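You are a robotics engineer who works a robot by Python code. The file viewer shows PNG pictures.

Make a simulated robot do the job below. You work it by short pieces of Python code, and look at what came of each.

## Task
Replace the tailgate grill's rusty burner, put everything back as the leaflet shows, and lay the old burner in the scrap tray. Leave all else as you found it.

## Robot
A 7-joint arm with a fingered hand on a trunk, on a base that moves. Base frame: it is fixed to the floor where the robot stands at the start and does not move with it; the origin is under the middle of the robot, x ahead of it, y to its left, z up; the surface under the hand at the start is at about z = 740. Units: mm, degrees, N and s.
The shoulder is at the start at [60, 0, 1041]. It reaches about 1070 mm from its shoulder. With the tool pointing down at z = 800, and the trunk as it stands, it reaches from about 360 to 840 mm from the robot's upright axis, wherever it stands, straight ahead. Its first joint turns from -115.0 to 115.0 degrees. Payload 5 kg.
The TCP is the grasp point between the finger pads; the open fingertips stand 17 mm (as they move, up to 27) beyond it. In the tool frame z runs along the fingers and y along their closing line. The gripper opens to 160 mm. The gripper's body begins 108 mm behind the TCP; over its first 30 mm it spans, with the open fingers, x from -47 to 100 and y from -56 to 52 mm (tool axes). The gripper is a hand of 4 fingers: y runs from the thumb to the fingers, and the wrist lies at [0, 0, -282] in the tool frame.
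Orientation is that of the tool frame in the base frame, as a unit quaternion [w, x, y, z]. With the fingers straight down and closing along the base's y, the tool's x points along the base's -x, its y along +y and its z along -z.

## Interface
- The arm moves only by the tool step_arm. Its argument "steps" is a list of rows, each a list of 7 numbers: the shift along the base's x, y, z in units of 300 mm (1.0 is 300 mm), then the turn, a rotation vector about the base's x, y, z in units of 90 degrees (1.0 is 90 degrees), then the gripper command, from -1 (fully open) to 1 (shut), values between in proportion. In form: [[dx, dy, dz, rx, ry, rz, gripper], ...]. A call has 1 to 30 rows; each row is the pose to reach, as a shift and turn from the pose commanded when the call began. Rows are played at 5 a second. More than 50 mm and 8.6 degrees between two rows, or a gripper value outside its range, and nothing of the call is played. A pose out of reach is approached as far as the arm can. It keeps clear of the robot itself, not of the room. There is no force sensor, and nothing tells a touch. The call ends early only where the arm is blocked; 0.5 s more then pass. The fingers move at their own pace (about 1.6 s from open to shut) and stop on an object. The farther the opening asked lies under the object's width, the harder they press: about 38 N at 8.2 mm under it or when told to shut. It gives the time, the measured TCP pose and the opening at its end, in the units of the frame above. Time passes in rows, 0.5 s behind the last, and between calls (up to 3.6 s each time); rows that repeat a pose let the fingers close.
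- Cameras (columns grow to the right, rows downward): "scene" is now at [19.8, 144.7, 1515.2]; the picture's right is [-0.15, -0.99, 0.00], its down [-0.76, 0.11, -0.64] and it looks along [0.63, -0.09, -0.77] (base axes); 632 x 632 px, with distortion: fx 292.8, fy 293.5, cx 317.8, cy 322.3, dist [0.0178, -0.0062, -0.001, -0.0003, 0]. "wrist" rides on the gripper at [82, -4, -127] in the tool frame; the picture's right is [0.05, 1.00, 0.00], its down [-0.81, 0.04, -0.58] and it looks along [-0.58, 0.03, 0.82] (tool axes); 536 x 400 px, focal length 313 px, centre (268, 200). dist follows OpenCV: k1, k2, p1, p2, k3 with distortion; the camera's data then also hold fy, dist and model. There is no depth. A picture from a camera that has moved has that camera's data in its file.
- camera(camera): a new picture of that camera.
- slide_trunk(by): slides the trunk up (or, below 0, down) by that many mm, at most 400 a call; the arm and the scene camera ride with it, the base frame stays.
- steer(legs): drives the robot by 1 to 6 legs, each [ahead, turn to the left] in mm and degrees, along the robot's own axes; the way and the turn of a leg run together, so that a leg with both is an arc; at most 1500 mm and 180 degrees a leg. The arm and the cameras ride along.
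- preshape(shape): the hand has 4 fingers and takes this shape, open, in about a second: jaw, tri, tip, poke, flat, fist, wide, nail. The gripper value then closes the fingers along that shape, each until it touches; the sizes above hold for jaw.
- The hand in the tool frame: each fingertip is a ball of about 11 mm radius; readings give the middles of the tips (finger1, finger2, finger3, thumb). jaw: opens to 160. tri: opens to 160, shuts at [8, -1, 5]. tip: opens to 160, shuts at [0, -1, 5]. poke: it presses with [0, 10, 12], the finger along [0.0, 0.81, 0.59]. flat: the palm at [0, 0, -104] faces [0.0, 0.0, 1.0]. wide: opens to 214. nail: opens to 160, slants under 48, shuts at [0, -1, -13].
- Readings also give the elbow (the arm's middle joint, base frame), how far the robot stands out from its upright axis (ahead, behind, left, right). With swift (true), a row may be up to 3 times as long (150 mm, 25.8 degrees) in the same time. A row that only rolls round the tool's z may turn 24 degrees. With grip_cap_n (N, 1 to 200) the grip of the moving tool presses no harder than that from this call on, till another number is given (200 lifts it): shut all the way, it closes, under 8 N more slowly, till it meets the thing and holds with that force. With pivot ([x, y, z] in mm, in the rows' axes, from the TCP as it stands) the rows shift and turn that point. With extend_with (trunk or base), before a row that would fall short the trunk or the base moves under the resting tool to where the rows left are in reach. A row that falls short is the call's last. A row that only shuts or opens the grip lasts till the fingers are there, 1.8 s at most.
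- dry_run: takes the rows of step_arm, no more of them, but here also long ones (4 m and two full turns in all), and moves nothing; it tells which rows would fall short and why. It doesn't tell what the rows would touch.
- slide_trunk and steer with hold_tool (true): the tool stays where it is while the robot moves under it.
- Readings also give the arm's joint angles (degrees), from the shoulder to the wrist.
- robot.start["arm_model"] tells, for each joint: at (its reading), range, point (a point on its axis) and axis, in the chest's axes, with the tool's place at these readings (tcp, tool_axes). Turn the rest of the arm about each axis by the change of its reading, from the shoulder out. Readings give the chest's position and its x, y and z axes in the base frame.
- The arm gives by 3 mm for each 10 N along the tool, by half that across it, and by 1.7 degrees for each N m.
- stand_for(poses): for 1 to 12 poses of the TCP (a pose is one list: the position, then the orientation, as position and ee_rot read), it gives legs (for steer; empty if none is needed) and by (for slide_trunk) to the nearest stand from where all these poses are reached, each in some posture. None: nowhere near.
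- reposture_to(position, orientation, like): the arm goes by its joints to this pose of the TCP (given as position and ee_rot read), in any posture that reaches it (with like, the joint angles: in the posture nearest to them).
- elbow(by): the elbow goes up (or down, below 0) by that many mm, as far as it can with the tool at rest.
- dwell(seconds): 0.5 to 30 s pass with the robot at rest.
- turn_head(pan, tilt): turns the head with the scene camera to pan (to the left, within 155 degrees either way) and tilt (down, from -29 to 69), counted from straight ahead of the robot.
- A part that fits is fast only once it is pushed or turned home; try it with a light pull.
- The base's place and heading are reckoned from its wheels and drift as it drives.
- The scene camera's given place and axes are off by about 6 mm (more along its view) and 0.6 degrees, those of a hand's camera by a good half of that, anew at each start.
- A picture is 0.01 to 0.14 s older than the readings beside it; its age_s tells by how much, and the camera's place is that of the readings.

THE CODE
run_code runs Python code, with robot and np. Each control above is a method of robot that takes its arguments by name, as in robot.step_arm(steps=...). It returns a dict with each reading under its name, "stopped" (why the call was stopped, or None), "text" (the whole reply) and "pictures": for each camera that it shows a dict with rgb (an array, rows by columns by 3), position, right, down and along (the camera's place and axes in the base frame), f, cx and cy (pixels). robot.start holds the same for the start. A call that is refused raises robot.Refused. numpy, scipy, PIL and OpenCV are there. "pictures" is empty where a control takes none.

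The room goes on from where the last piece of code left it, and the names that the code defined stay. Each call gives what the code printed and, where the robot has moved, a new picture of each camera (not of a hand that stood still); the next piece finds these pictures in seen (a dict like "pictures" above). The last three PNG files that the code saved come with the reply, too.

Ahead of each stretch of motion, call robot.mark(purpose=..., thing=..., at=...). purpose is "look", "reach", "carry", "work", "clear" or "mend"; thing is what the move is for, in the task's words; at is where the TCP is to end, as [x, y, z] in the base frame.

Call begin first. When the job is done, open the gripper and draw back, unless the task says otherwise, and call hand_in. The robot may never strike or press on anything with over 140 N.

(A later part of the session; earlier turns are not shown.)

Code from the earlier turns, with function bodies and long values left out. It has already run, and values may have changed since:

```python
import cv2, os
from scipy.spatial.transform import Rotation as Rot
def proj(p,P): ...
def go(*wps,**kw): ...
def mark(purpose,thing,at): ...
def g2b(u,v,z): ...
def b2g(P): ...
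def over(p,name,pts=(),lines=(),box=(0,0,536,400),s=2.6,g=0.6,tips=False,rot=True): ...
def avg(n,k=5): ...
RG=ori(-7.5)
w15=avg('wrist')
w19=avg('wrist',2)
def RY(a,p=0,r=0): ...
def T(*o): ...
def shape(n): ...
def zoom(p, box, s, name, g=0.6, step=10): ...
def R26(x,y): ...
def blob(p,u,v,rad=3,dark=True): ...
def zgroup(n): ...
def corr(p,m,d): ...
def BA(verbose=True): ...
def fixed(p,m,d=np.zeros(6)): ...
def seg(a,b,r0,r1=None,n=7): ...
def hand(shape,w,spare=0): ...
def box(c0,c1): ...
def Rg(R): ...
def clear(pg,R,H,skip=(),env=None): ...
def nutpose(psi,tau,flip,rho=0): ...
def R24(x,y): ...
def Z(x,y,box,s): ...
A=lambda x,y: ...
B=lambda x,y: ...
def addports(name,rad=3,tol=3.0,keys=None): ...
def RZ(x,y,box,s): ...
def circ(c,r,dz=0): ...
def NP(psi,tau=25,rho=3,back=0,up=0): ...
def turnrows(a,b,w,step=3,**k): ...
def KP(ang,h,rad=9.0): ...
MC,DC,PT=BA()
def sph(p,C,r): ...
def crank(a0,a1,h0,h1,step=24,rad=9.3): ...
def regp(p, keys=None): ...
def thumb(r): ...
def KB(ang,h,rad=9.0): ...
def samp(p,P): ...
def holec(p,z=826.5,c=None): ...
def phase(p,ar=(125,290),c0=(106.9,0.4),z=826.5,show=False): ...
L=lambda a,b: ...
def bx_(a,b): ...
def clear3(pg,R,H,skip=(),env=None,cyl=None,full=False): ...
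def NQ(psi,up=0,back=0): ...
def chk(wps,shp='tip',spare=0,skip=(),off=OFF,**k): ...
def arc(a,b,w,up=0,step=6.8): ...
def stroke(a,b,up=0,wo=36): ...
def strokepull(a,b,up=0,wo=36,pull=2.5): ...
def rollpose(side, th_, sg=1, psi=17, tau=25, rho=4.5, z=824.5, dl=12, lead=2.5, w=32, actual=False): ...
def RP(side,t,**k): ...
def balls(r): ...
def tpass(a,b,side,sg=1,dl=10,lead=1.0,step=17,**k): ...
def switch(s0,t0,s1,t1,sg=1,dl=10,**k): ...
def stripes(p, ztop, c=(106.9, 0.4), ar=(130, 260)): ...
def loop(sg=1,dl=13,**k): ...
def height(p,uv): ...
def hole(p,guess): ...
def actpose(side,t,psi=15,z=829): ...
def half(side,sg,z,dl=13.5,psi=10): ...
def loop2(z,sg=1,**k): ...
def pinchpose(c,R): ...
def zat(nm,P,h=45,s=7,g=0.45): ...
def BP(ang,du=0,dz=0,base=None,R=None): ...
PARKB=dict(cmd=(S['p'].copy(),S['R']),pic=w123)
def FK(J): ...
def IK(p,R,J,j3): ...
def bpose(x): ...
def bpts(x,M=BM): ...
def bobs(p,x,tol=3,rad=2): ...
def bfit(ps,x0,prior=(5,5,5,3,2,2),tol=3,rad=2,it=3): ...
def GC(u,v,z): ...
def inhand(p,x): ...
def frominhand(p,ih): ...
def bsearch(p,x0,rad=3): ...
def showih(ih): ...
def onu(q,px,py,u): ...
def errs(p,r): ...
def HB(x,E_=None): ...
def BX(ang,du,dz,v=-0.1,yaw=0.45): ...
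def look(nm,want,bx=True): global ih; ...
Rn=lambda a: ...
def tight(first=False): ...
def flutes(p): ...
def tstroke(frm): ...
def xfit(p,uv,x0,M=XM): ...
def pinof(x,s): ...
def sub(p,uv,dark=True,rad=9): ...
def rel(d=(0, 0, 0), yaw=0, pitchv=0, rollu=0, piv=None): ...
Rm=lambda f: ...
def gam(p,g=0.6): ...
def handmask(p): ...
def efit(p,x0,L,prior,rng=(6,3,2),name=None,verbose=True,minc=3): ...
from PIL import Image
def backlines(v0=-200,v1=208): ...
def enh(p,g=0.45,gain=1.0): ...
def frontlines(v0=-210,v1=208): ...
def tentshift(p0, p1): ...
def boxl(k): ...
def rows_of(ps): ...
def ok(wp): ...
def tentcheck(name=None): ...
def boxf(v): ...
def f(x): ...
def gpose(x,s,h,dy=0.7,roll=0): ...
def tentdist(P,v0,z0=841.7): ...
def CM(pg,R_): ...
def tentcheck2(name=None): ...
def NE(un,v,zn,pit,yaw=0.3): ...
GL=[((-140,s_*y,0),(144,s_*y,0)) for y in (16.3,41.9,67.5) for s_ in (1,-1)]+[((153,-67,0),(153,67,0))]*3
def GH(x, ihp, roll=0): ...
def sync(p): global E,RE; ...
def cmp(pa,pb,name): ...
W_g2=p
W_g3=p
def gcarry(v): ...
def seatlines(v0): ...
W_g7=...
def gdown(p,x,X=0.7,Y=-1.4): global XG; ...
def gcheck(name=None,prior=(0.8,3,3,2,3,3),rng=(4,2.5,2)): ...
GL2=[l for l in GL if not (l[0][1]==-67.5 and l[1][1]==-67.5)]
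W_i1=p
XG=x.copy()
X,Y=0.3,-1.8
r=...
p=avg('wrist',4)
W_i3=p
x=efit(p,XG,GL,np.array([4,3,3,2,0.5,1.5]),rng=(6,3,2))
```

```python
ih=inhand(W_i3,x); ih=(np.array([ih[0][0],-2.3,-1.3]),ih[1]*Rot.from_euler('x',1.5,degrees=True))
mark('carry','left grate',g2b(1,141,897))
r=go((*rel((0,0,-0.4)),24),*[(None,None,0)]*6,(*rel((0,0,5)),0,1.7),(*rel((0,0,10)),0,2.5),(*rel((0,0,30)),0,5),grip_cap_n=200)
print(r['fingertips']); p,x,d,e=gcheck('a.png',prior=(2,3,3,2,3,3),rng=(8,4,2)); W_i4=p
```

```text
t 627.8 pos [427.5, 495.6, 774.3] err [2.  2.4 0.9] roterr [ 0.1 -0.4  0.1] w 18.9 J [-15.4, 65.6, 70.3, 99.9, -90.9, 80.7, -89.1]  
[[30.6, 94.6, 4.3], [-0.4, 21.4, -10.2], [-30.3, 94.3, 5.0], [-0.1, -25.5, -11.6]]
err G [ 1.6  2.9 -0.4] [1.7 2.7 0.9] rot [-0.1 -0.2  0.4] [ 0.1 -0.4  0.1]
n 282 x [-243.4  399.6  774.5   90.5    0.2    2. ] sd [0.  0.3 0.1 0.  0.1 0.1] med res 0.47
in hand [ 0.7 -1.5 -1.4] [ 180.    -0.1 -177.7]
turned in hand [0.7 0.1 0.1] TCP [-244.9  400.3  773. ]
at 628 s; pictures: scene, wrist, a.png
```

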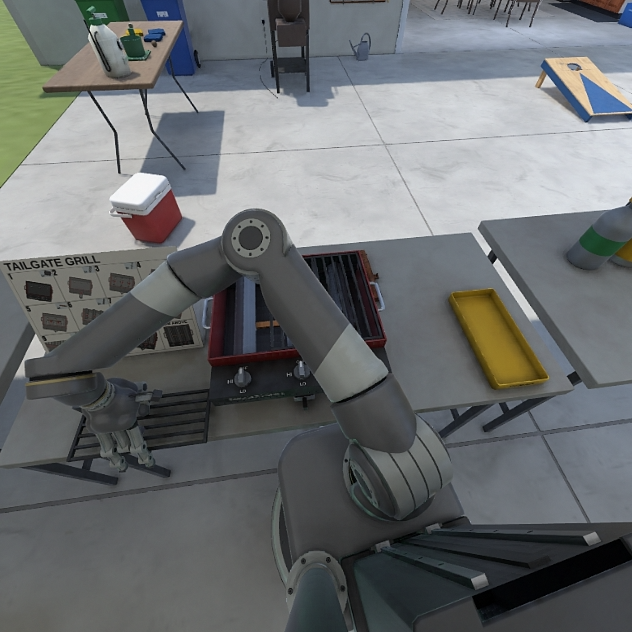

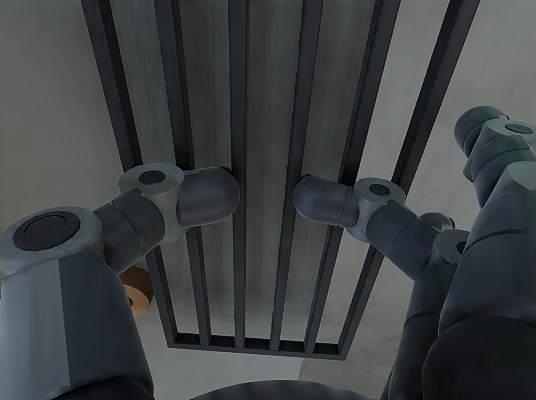

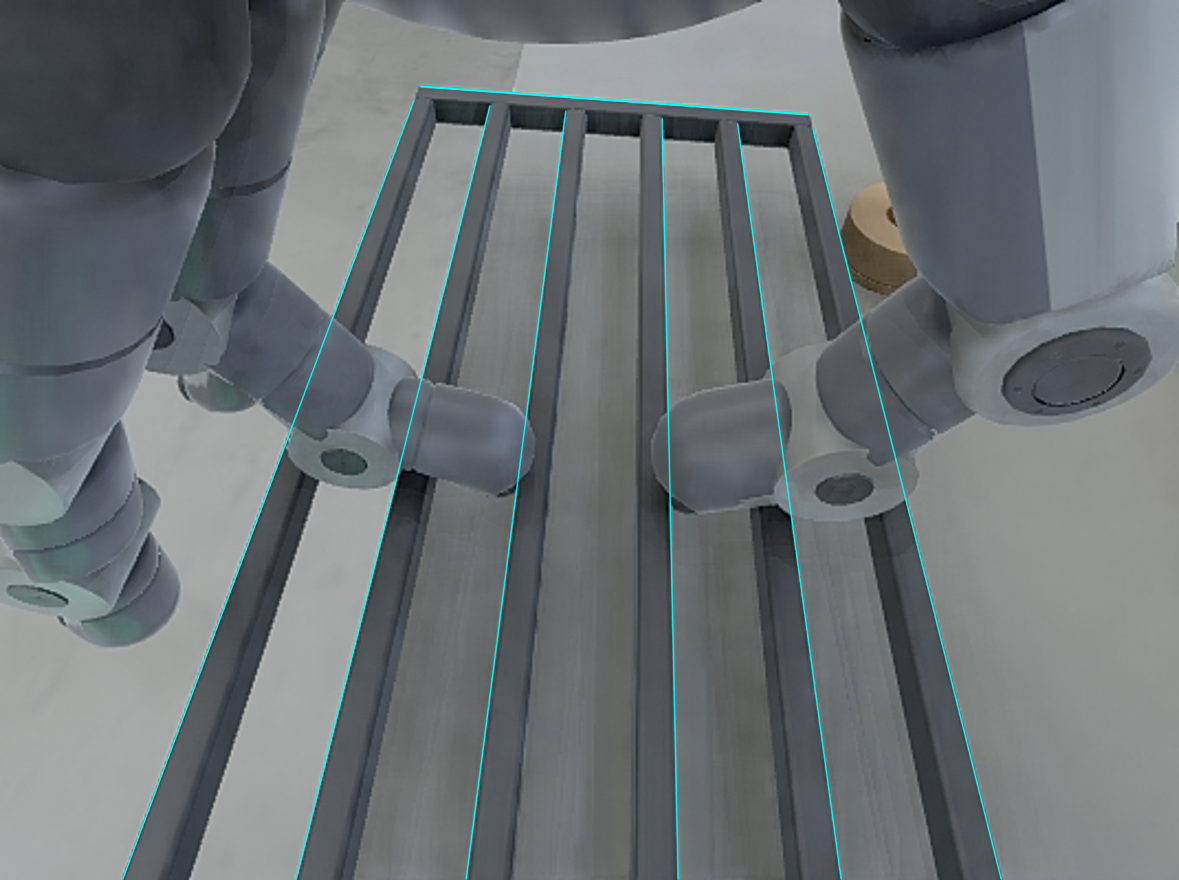

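```python
def handle(v,z,s_):
    return [np.array([g2b(-47,s_*213,z),g2b(-47,s_*v,z),g2b(51,s_*v,z),g2b(51,s_*213,z)])]
s=avg('scene',8)
import itertools
def sover(s,lines,box,sc,name):
    a=zoom(s,box,sc,None,g=0.55)
    for L,c in lines: cv2.polylines(a,[np.round(((proj(s,L)+0.5-np.array(box[:2]))*sc-0.5)*16).astype(np.int32)],False,c,1,cv2.LINE_AA,4)
    Image.fromarray(a).save(name)
sover(s,[(handle(246,z,-1)[0],c) for z,c in ((880,(255,0,255)),(860,(0,255,255)))],(350,265,400,325),16,'a.png')
over(fixed(W_g7,MC),'b.png',lines=handle(246,880,-1)+handle(246,860,-1),box=(0,0,200,300),s=4,g=0.6)
over(fixed(w19,MC),'c.png',lines=handle(246,880,1)+handle(246,860,1),box=(336,0,536,300),s=4,g=0.6)
```

```text
at 628 s; pictures: a.png, b.png, c.png
```

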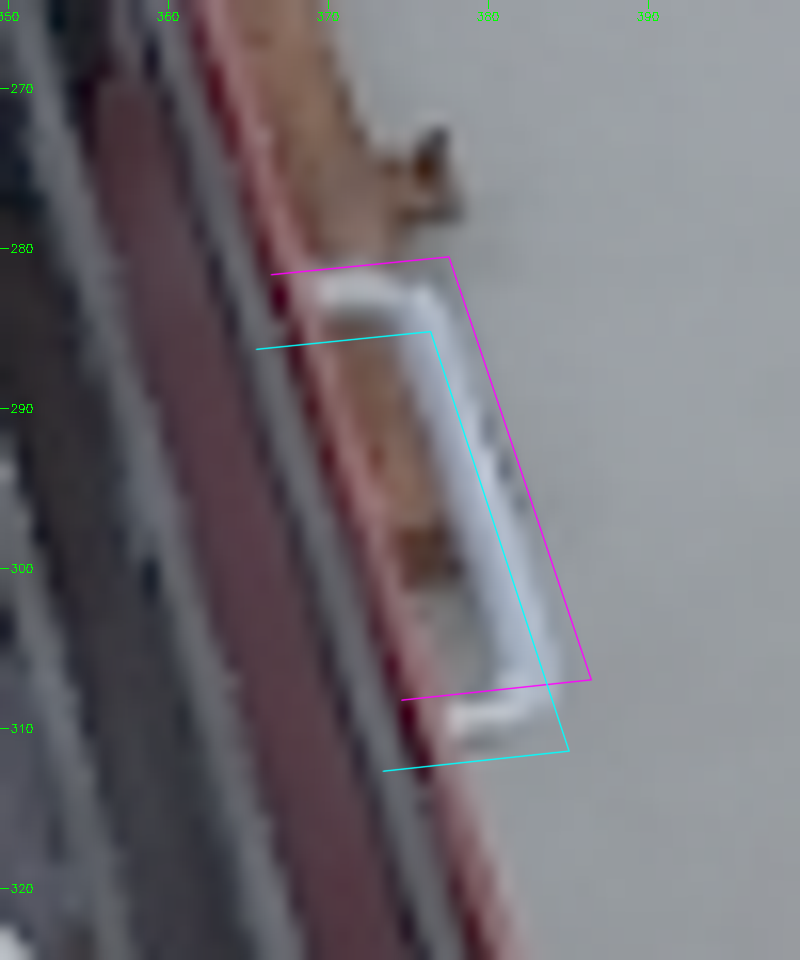

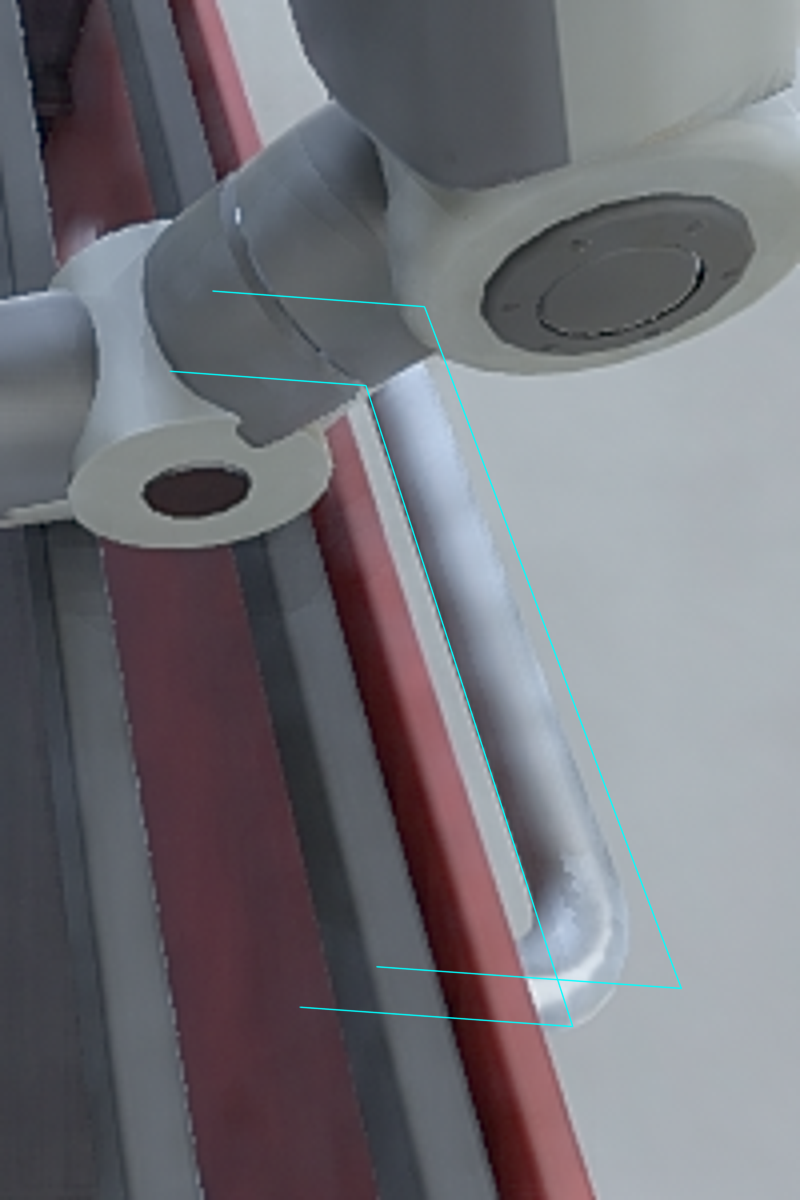

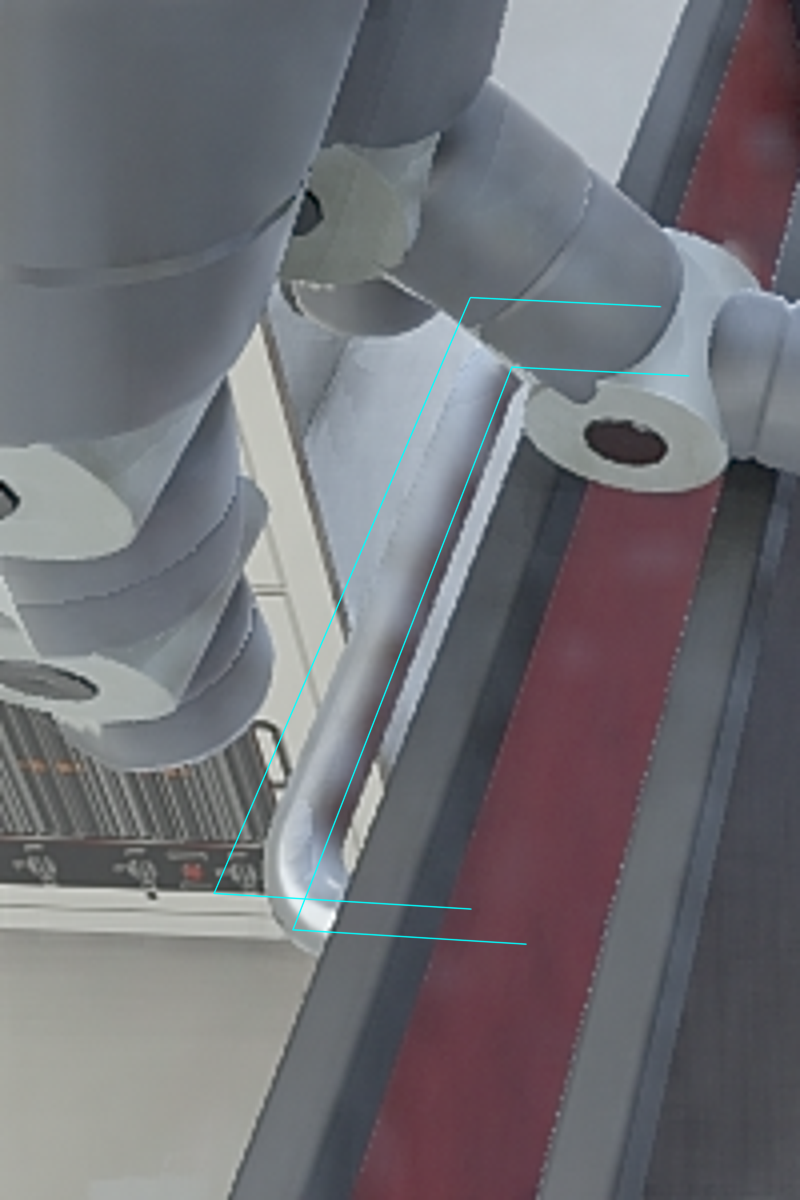

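```python
ih=inhand(W_i4,x); E=np.array([1.8,1.8,0.3]); RE=np.array([-0.3,0.0,0.3])
wp=[(*HB([-243,394,850,90,0,0.5]),0,20),(*HB([-240,380,915,87,0,0.5]),0,33),(*HB([-215,300,942,65,0,0.5]),0,35,6),(*HB([-125,165,944,24,0,0.5]),0,35,6),(*HB([-10,139.5,938,1.5,0,1]),0,32,6),(*HB([1,139.3,930,0.35,0,1.5]),0,14,6),(*HB([1,139.3,919,0.35,0,1.5]),0,13)]
if ok(wp):
    r=go(*wp); p,x,d,e=gcheck('a.png',prior=(2,3,3,2,3,3),rng=(8,4,2)); W_i5=p
    over(fixed(p,MC),'b.png',lines=seatlines(0),box=(120,250,400,375),s=4.8,g=0.42)
    over(fixed(w15,MC),'c.png',lines=seatlines(0),box=(120,250,400,375),s=4.8,g=0.42)
```

```text
every row is in reach
t 633.0 pos [638.2, 208.0, 917.2] err [ 2.   3.1 -0.1] roterr [-0.4 -0.1  0.2] w 18.9 J [30.6, 50.7, 80.7, 103.4, -79.4, 89.7, -45.0]  
err G [ 2.7  2.7 -1. ] [ 1.6  3.4 -0.1] rot [-0.5 -0.   0.5] [-0.4 -0.1  0.2]
n 275 x [  0.3 140.7 917.7   0.6  -0.   -0.1] sd [0.3 0.  0.1 0.  0.1 0.1] med res 0.5
in hand [ 2.3 -1.1 -1.4] [ 179.9   -0.1 -179.1]
turned in hand [-1.4  0.   0.1] TCP [  2.6 141.8 916.2]
at 633 s; pictures: scene, wrist, a.png, b.png, c.png
```

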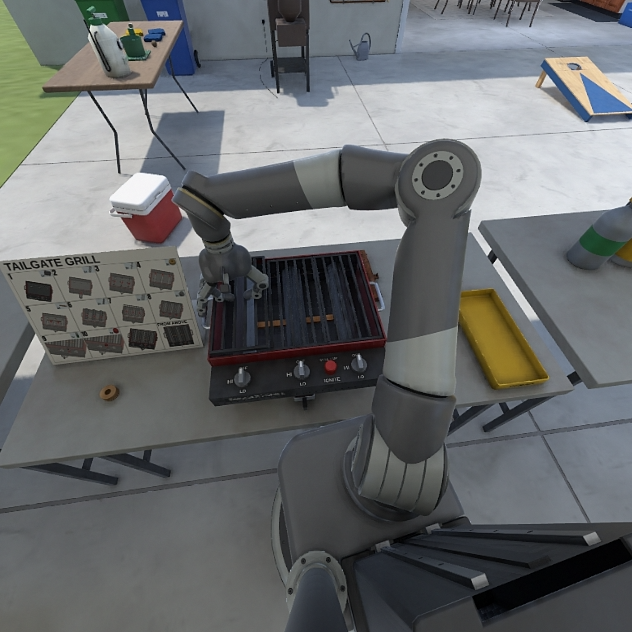

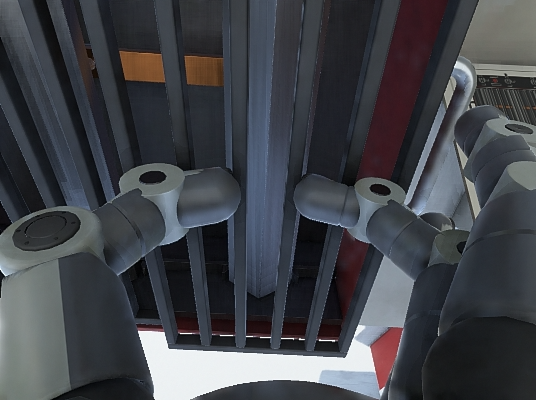

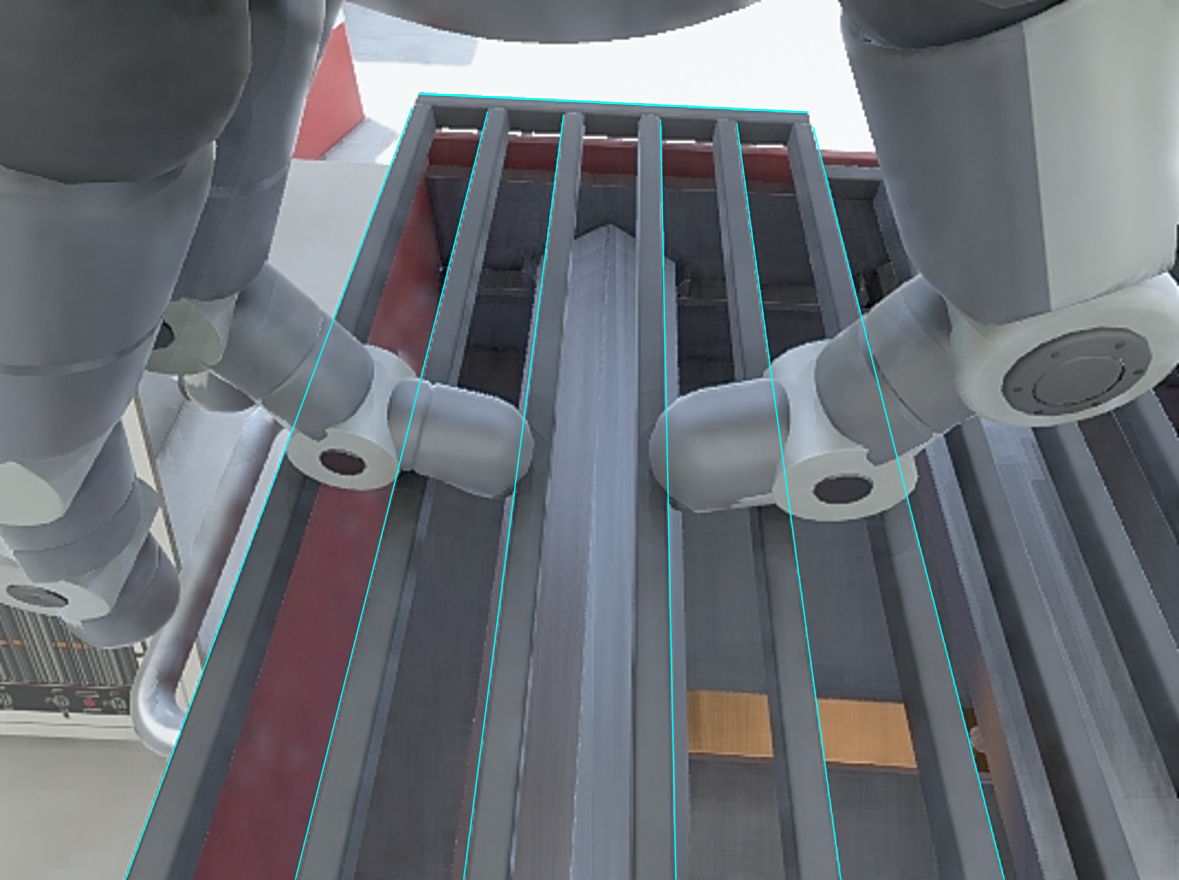

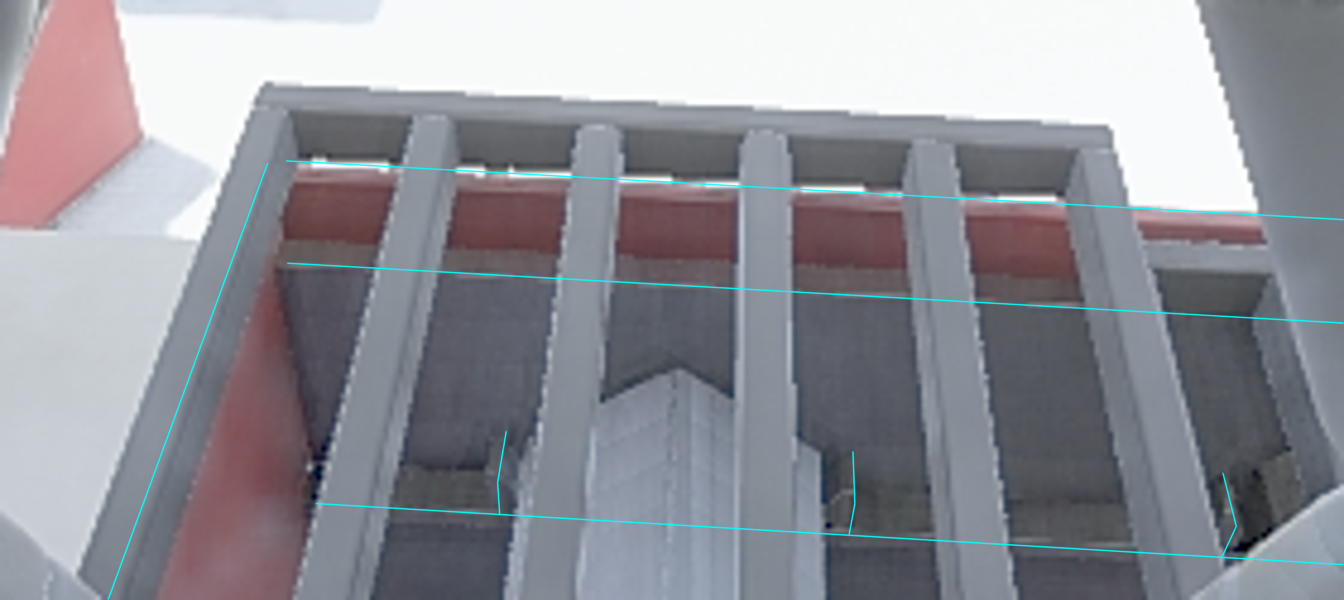

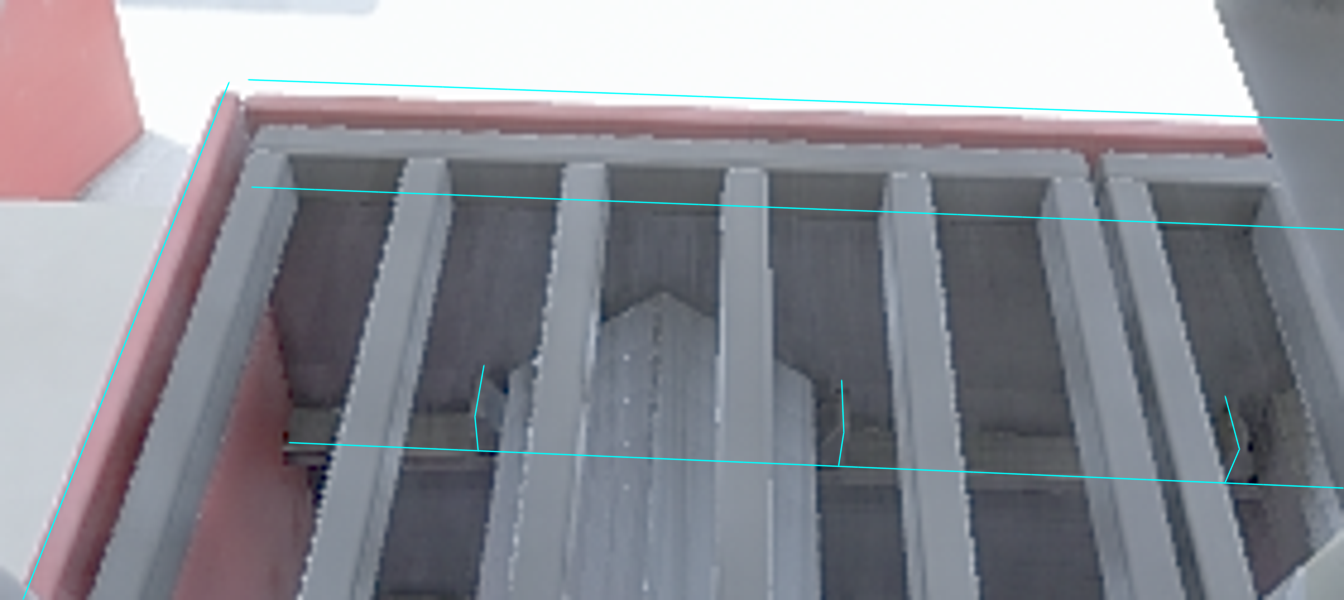

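```python
ih=inhand(W_i5,x); sync(W_i5); GLfull=GL; GL=GL2
r=go((*HB([2.0,139.6,912,0.35,0,0.9]),0,7,1.5),(*HB([2.0,139.6,904,0.35,0,0.9]),0,4))
p,x,d,e=gcheck('b.png'); W_i6=p
if np.abs(d).max()<0.7:
    r=go((*HB([2.0,139.6,896.8,0.35,0,0.7]),0,3)); p,x,d,e=gcheck('a.png',rng=(2.5,2)); W_i7=p; print(r['fingertips'])
over(fixed(p,MC),'c.png',lines=seatlines(0),box=(120,250,400,375),s=4.8,g=0.42)
```

```text
t 633.8 pos [639.5, 205.4, 902.5] err [ 1.8  1.8 -1.1] roterr [-0.5  0.   0.1] w 18.9 J [31.1, 51.8, 80.2, 104.6, -79.7, 87.3, -43.0]  
err G [ 0.6  1.9 -0.4] [ 1.5  2.  -1.1] rot [-0.5 -0.1  0.2] [-0.5  0.   0.1]
n 251 x [ -0.2 138.8 904.6   0.   -0.1   1. ] sd [0.3 0.  0.1 0.  0.1 0.1] med res 0.49
in hand [ 2.5 -1.  -1.4] [ 179.9   -0.1 -178.9]
turned in hand [ 0.1 -0.   0. ] TCP [  2.3 139.9 903.2]
t 634.7 pos [638.9, 206.1, 895.6] err [ 1.2  2.5 -0.8] roterr [-0.5 -0.2  0.1] w 18.4 J [30.9, 52.2, 79.7, 105.0, -79.9, 86.5, -42.5]  
err G [ 1.6  2.7 -1.4] [ 0.8  2.7 -0.8] rot [-0.2 -0.1  0.4] [-0.5 -0.2  0.1]
n 250 x [  1.4 139.8 896.3   0.2  -0.    0.2] sd [0.3 0.  0.1 0.  0.1 0.1] med res 0.51
in hand [ 1.9 -0.8 -1.3] [ 179.9   -0.2 -179.8]
turned in hand [-0.7  0.   0. ] TCP [  3.2 140.6 895. ]
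[[30.6, 94.6, 4.3], [0.0, 22.6, -10.1], [-30.3, 94.3, 5.0], [-0.1, -24.9, -12.4]]
at 635 s; pictures: scene, wrist, b.png, a.png, c.png
```

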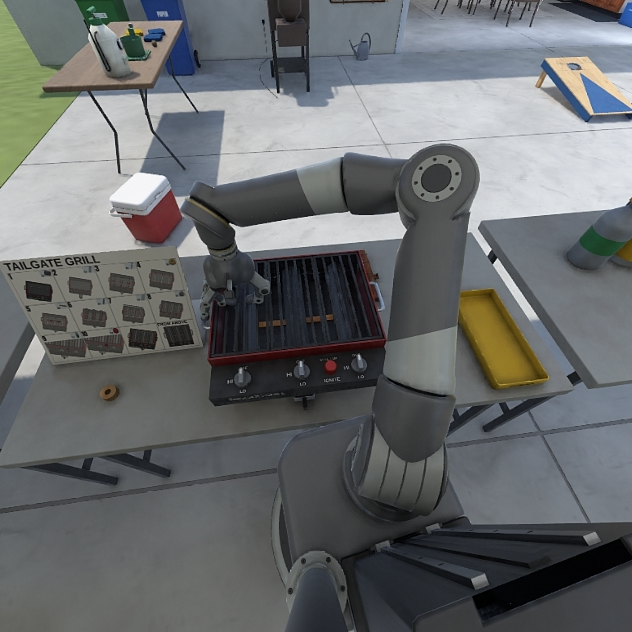

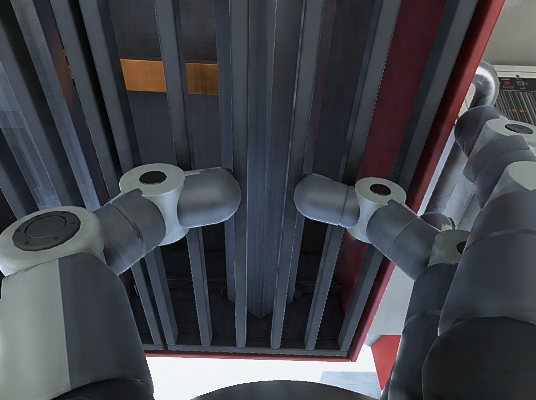

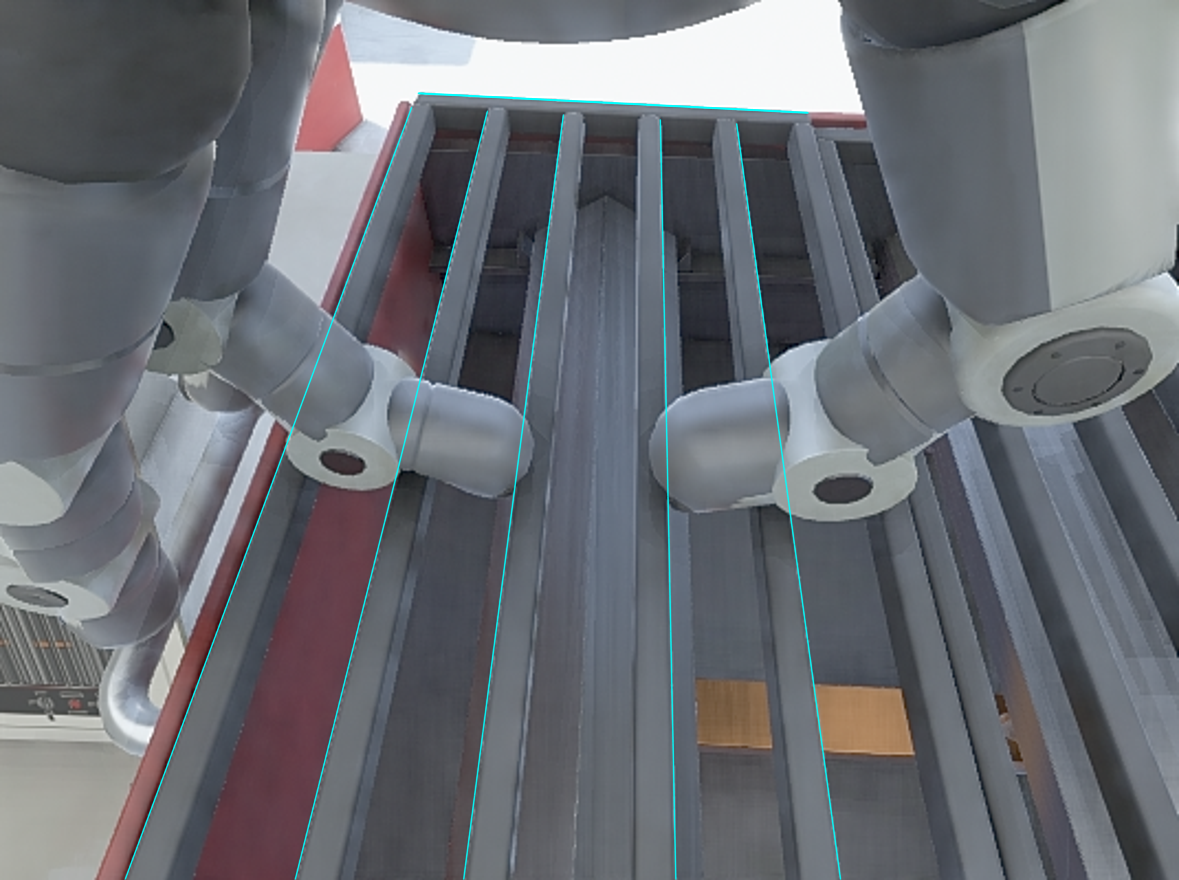

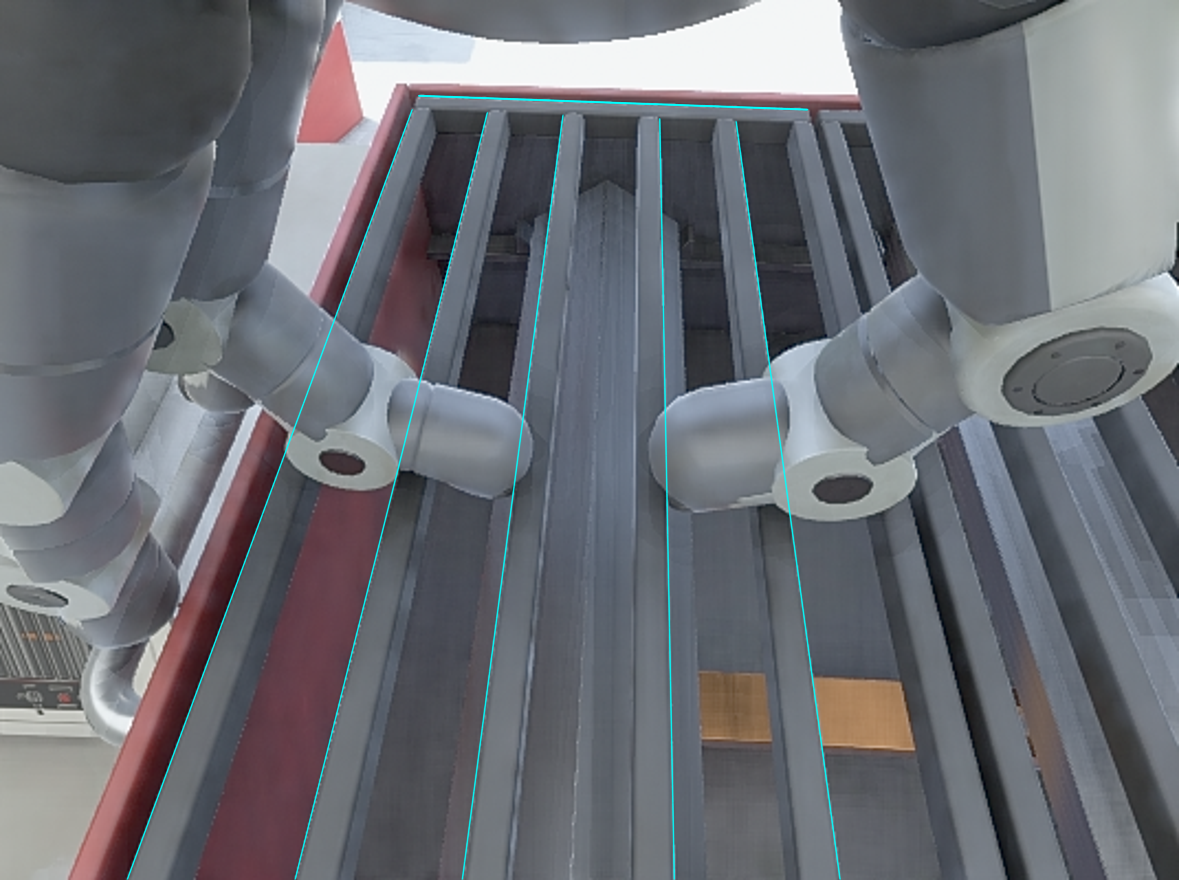

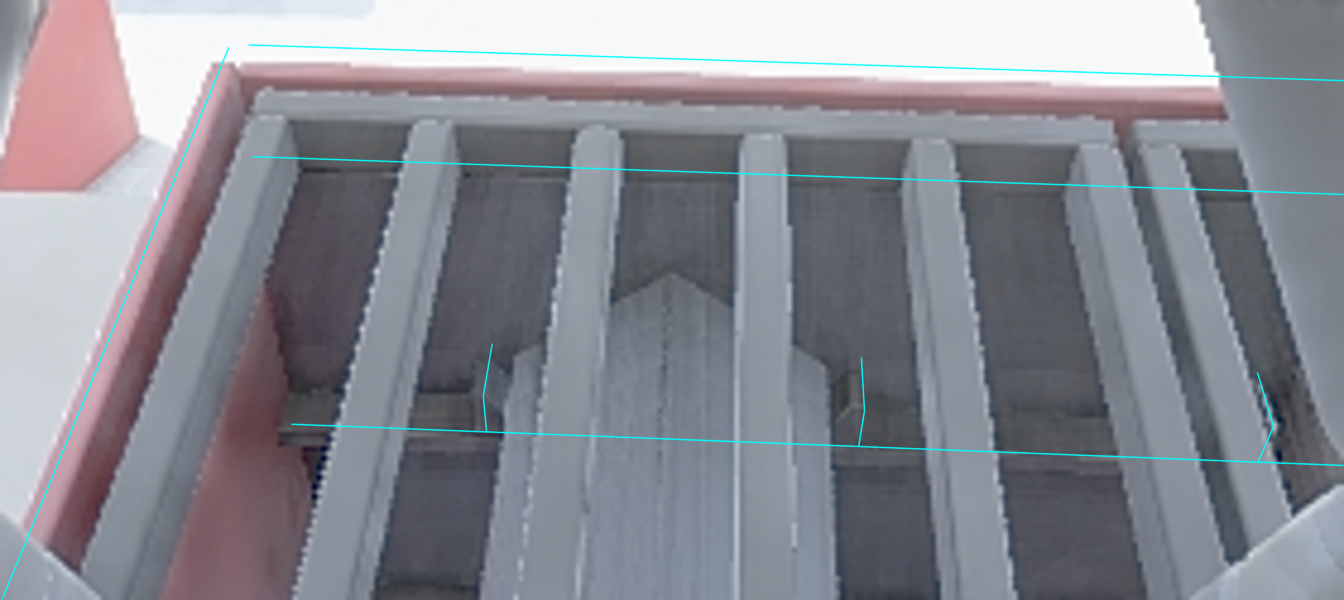

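```python
mark('clear','left grate',g2b(10,120,965))
r=go((None,None,24),(None,None,36),(*rel((0,0,8)),38,8),(g2b(10,120,965),RY(0),60,32))
p=avg('wrist',5); W_i8=p; e=errs(p,r)
for v,L in ((139.8,GL2),(-0.5,GL2)):
    x=efit(p,[1.4,v,897,0.3,0,0],L,np.array([2,3,3,2,1,1.5]),rng=(2.5,2))
over(fixed(p,MC),'a.png',s=2.4,g=0.5)
print(PARKB)
```

```text
t 637.0 pos [643.9, 187.4, 966.3] err [0.2 2.7 1.3] roterr [-0.2  0.   0. ] w 56.3 J [34.9, 47.2, 83.9, 100.9, -76.2, 93.7, -51.4]  
err G [-0.6  1.6 -0.2] [-0.1  2.7  1.3] rot [-0.1  0.   0.2] [-0.2  0.   0.1]
n 261 x [  0.2 138.4 898.    0.   -0.4  -0.5] sd [0.5 0.1 0.2 0.  0.1 0.1] med res 0.5
n 156 x [  1.2  -0.2 898.1   0.5  -0.4   0.2] sd [0.9 0.2 0.4 0.1 0.2 0.2] med res 0.47
{'cmd': (array([ 822.3, -243.3,  757.5]), Rotation.from_matrix(array([[-1. ,  0.1,  0. ],
                            [ 0.1,  1. ,  0. ],
                            [ 0. ,  0. , -1. ]]))), 'pic': {'position': array([ 741.5, -235.6,  884.7]), 'right': array([ 0.1,  1. , -0. ]), 'down': array([ 0.8, -0.1,  0.6]), 'along': array([ 0.6, -0. , -0.8]), 'f': 313.4, 'cx': 268.0, 'cy': 200.0, 'age_s': 0.044, 'rgb': array([[[111. , 125. , 144.5],
        [112. , 125.5, 144.5],
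        [110. , 123.5, 142.5],
        ...,
        [ 66. ,  21.5,  23.5],
        [ 67.5,  23. ,  24.5],
        [ 66.5,  23. ,  24. ]],

       [[112. , 126.5, 144.5],
        [110. , 124. , 143. ],
        [110. , 124.5, 143. ],
        ...,
        [ 65.5,  21. ,  24. ],
        [ 66. ,  21.5,  24.5],
        [ 66. ,  22. ,  24.5]],

       [[111. , 125.5, 144. ],
        [110.5, 124.5, 143.5],
        [110. , 124. , 143. ],
        ...,
        [ 65.5,  20.5,  24. ],
        [ 65. ,  21. ,  24.5],
        [ 66. ,  22. ,  25.5]],

       ...,

       [[215. , 222. , 226.5],
        [215.5, 222.5, 227.5],
        [215.5, 222.5, 227.5],
        ...,
        [ 26.5,  28. ,  29.5],
        [ 26. ,  27.5,  29. ],
        [ 26. ,  27. ,  28.5]],

       [[216. , 223. , 228. ],
        [216. , 223. , 228.5],
        [215.5, 222.5, 227. ],
        ...,
        [ 26. ,  26.5,  28.5],
        [ 26. ,  27. ,  29. ],
        [ 25. ,  27. ,  28.5]],

       [[217. , 224.5, 230.5],
        [217. , 224. , 230. ],
        [217.5, 224. , 229. ],
        ...,
        [ 26.5,  27. ,  30. ],
        [ 25.5,  26.5,  28.5],
        [ 25. ,  27. ,  28. ]]], shape=(400, 536, 3)), 'R': Rotation.from_matrix(array([[-1. ,  0.1, -0. ],
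                            [ 0.1,  1. , -0. ],
                            [ 0. , -0. , -1. ]])), 'tcp': array([ 823.1, -241.9,  757.8]), 'tips': array([[ 29.9,  17.4,   6.2],
       [ -0.7,  16.5,   6.6],
       [-30.5,  17.4,   5.2],
       [ -0.1, -22.5,   2.8]]), 'w': 18.2}}
at 637 s; pictures: scene, wrist, a.png
```

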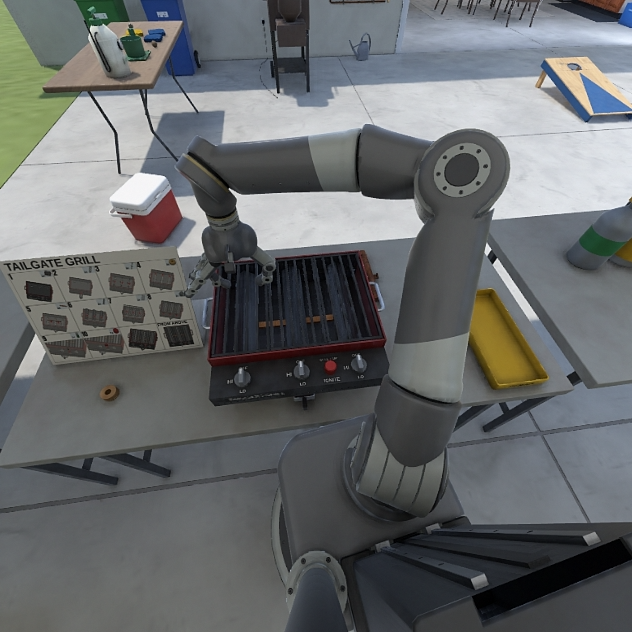

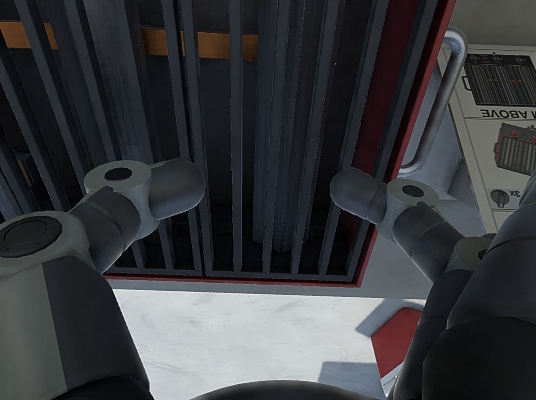

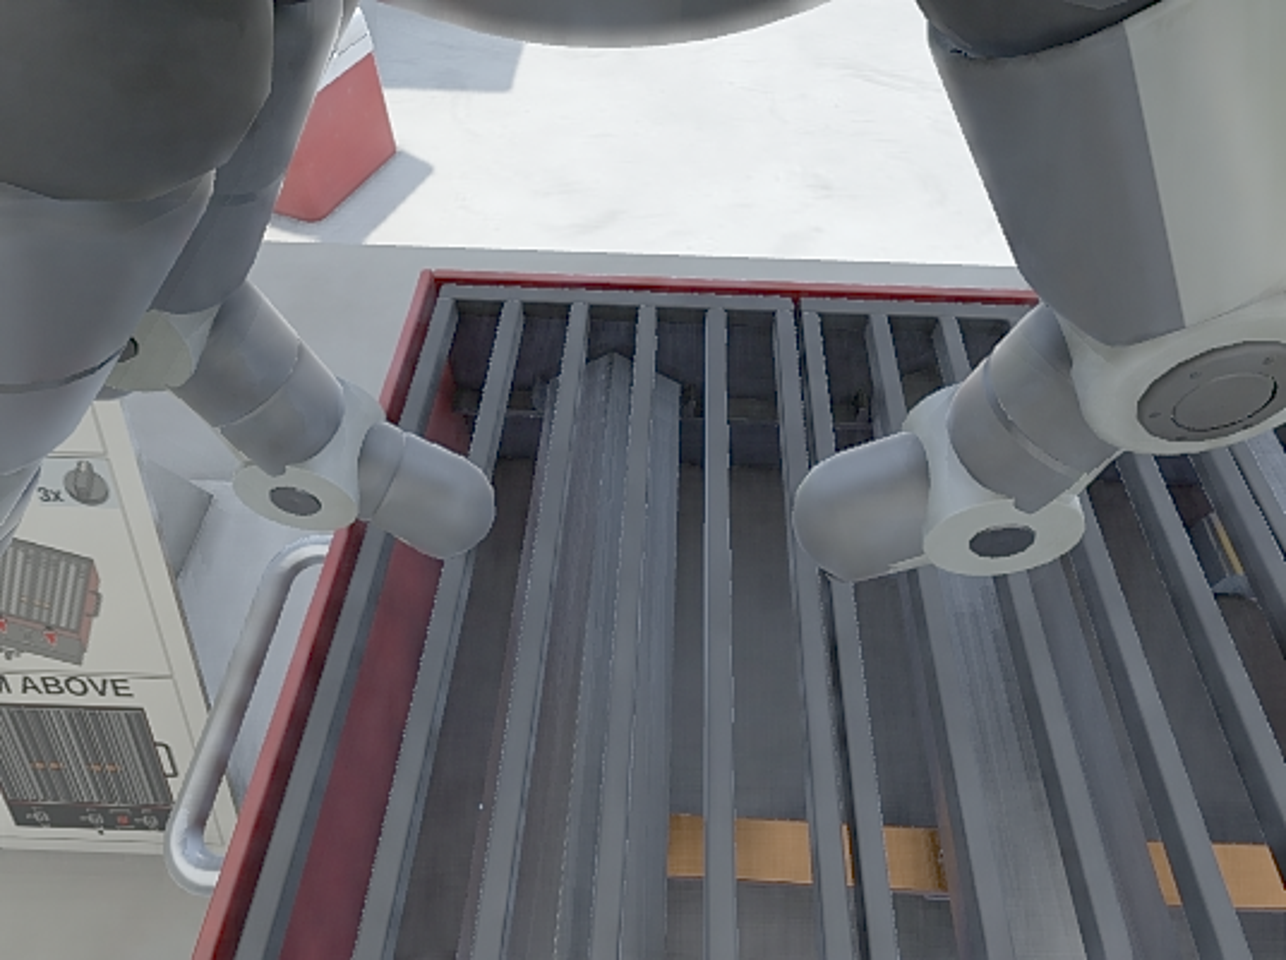

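```python
E=np.array([0.5,2.0,0.7]); RE=np.array([-0.2,0.2,0.3])
wp=[(g2b(170,-190,965),RG,80,45),(g2b(235,-272,920),RG,50,45),(GC(243.6,-279.8,805),RG,48,40)]
if ok(wp):
    mark('reach','old burner',g2b(243.6,-279.8,758.5))
    shape('jaw')
    r=go(*wp,grip_cap_n=200)
    p=avg('wrist',5); e=errs(p,r); print(r['fingertips'],b2g(p['tcp'])); W_b0=p
    ls=[np.array([g2b(u,-279.8+dv,749.5) for u in np.linspace(190,334,10)]) for dv in (-12,-1,10)]
    over(fixed(p,MC),'a.png',lines=ls,s=2.4)
    over(fixed(PARKB['pic'],MC),'b.png',lines=ls,s=2.4)
```

```text
every row is in reach
t 637.9 pos [644.1, 187.4, 966.6] err [0.4 2.7 1.6] roterr [-0.3  0.1 -0.1] w 150.7 J [34.6, 47.1, 83.8, 100.7, -76.3, 93.9, -51.5]  
t 641.5 pos [824.8, -241.1, 803.4] err [ 2.5  3.  -0.9] roterr [-0.3  0.1 -0.1] w 47.3 J [47.8, 70.6, 63.2, 62.8, -87.5, 92.1, -103.0]  
err G [ 1.1  1.7 -2.1] [ 2.   3.3 -0.9] rot [-0.2  0.1  0.1] [-0.3  0.1 -0.1]
[[29.4, 33.9, 6.8], [0.2, 33.5, 5.7], [-30.1, 34.8, 7.3], [0.3, -36.6, 3.9]] [ 244.2 -280.1  802.2]
at 642 s; pictures: scene, wrist, a.png, b.png
```

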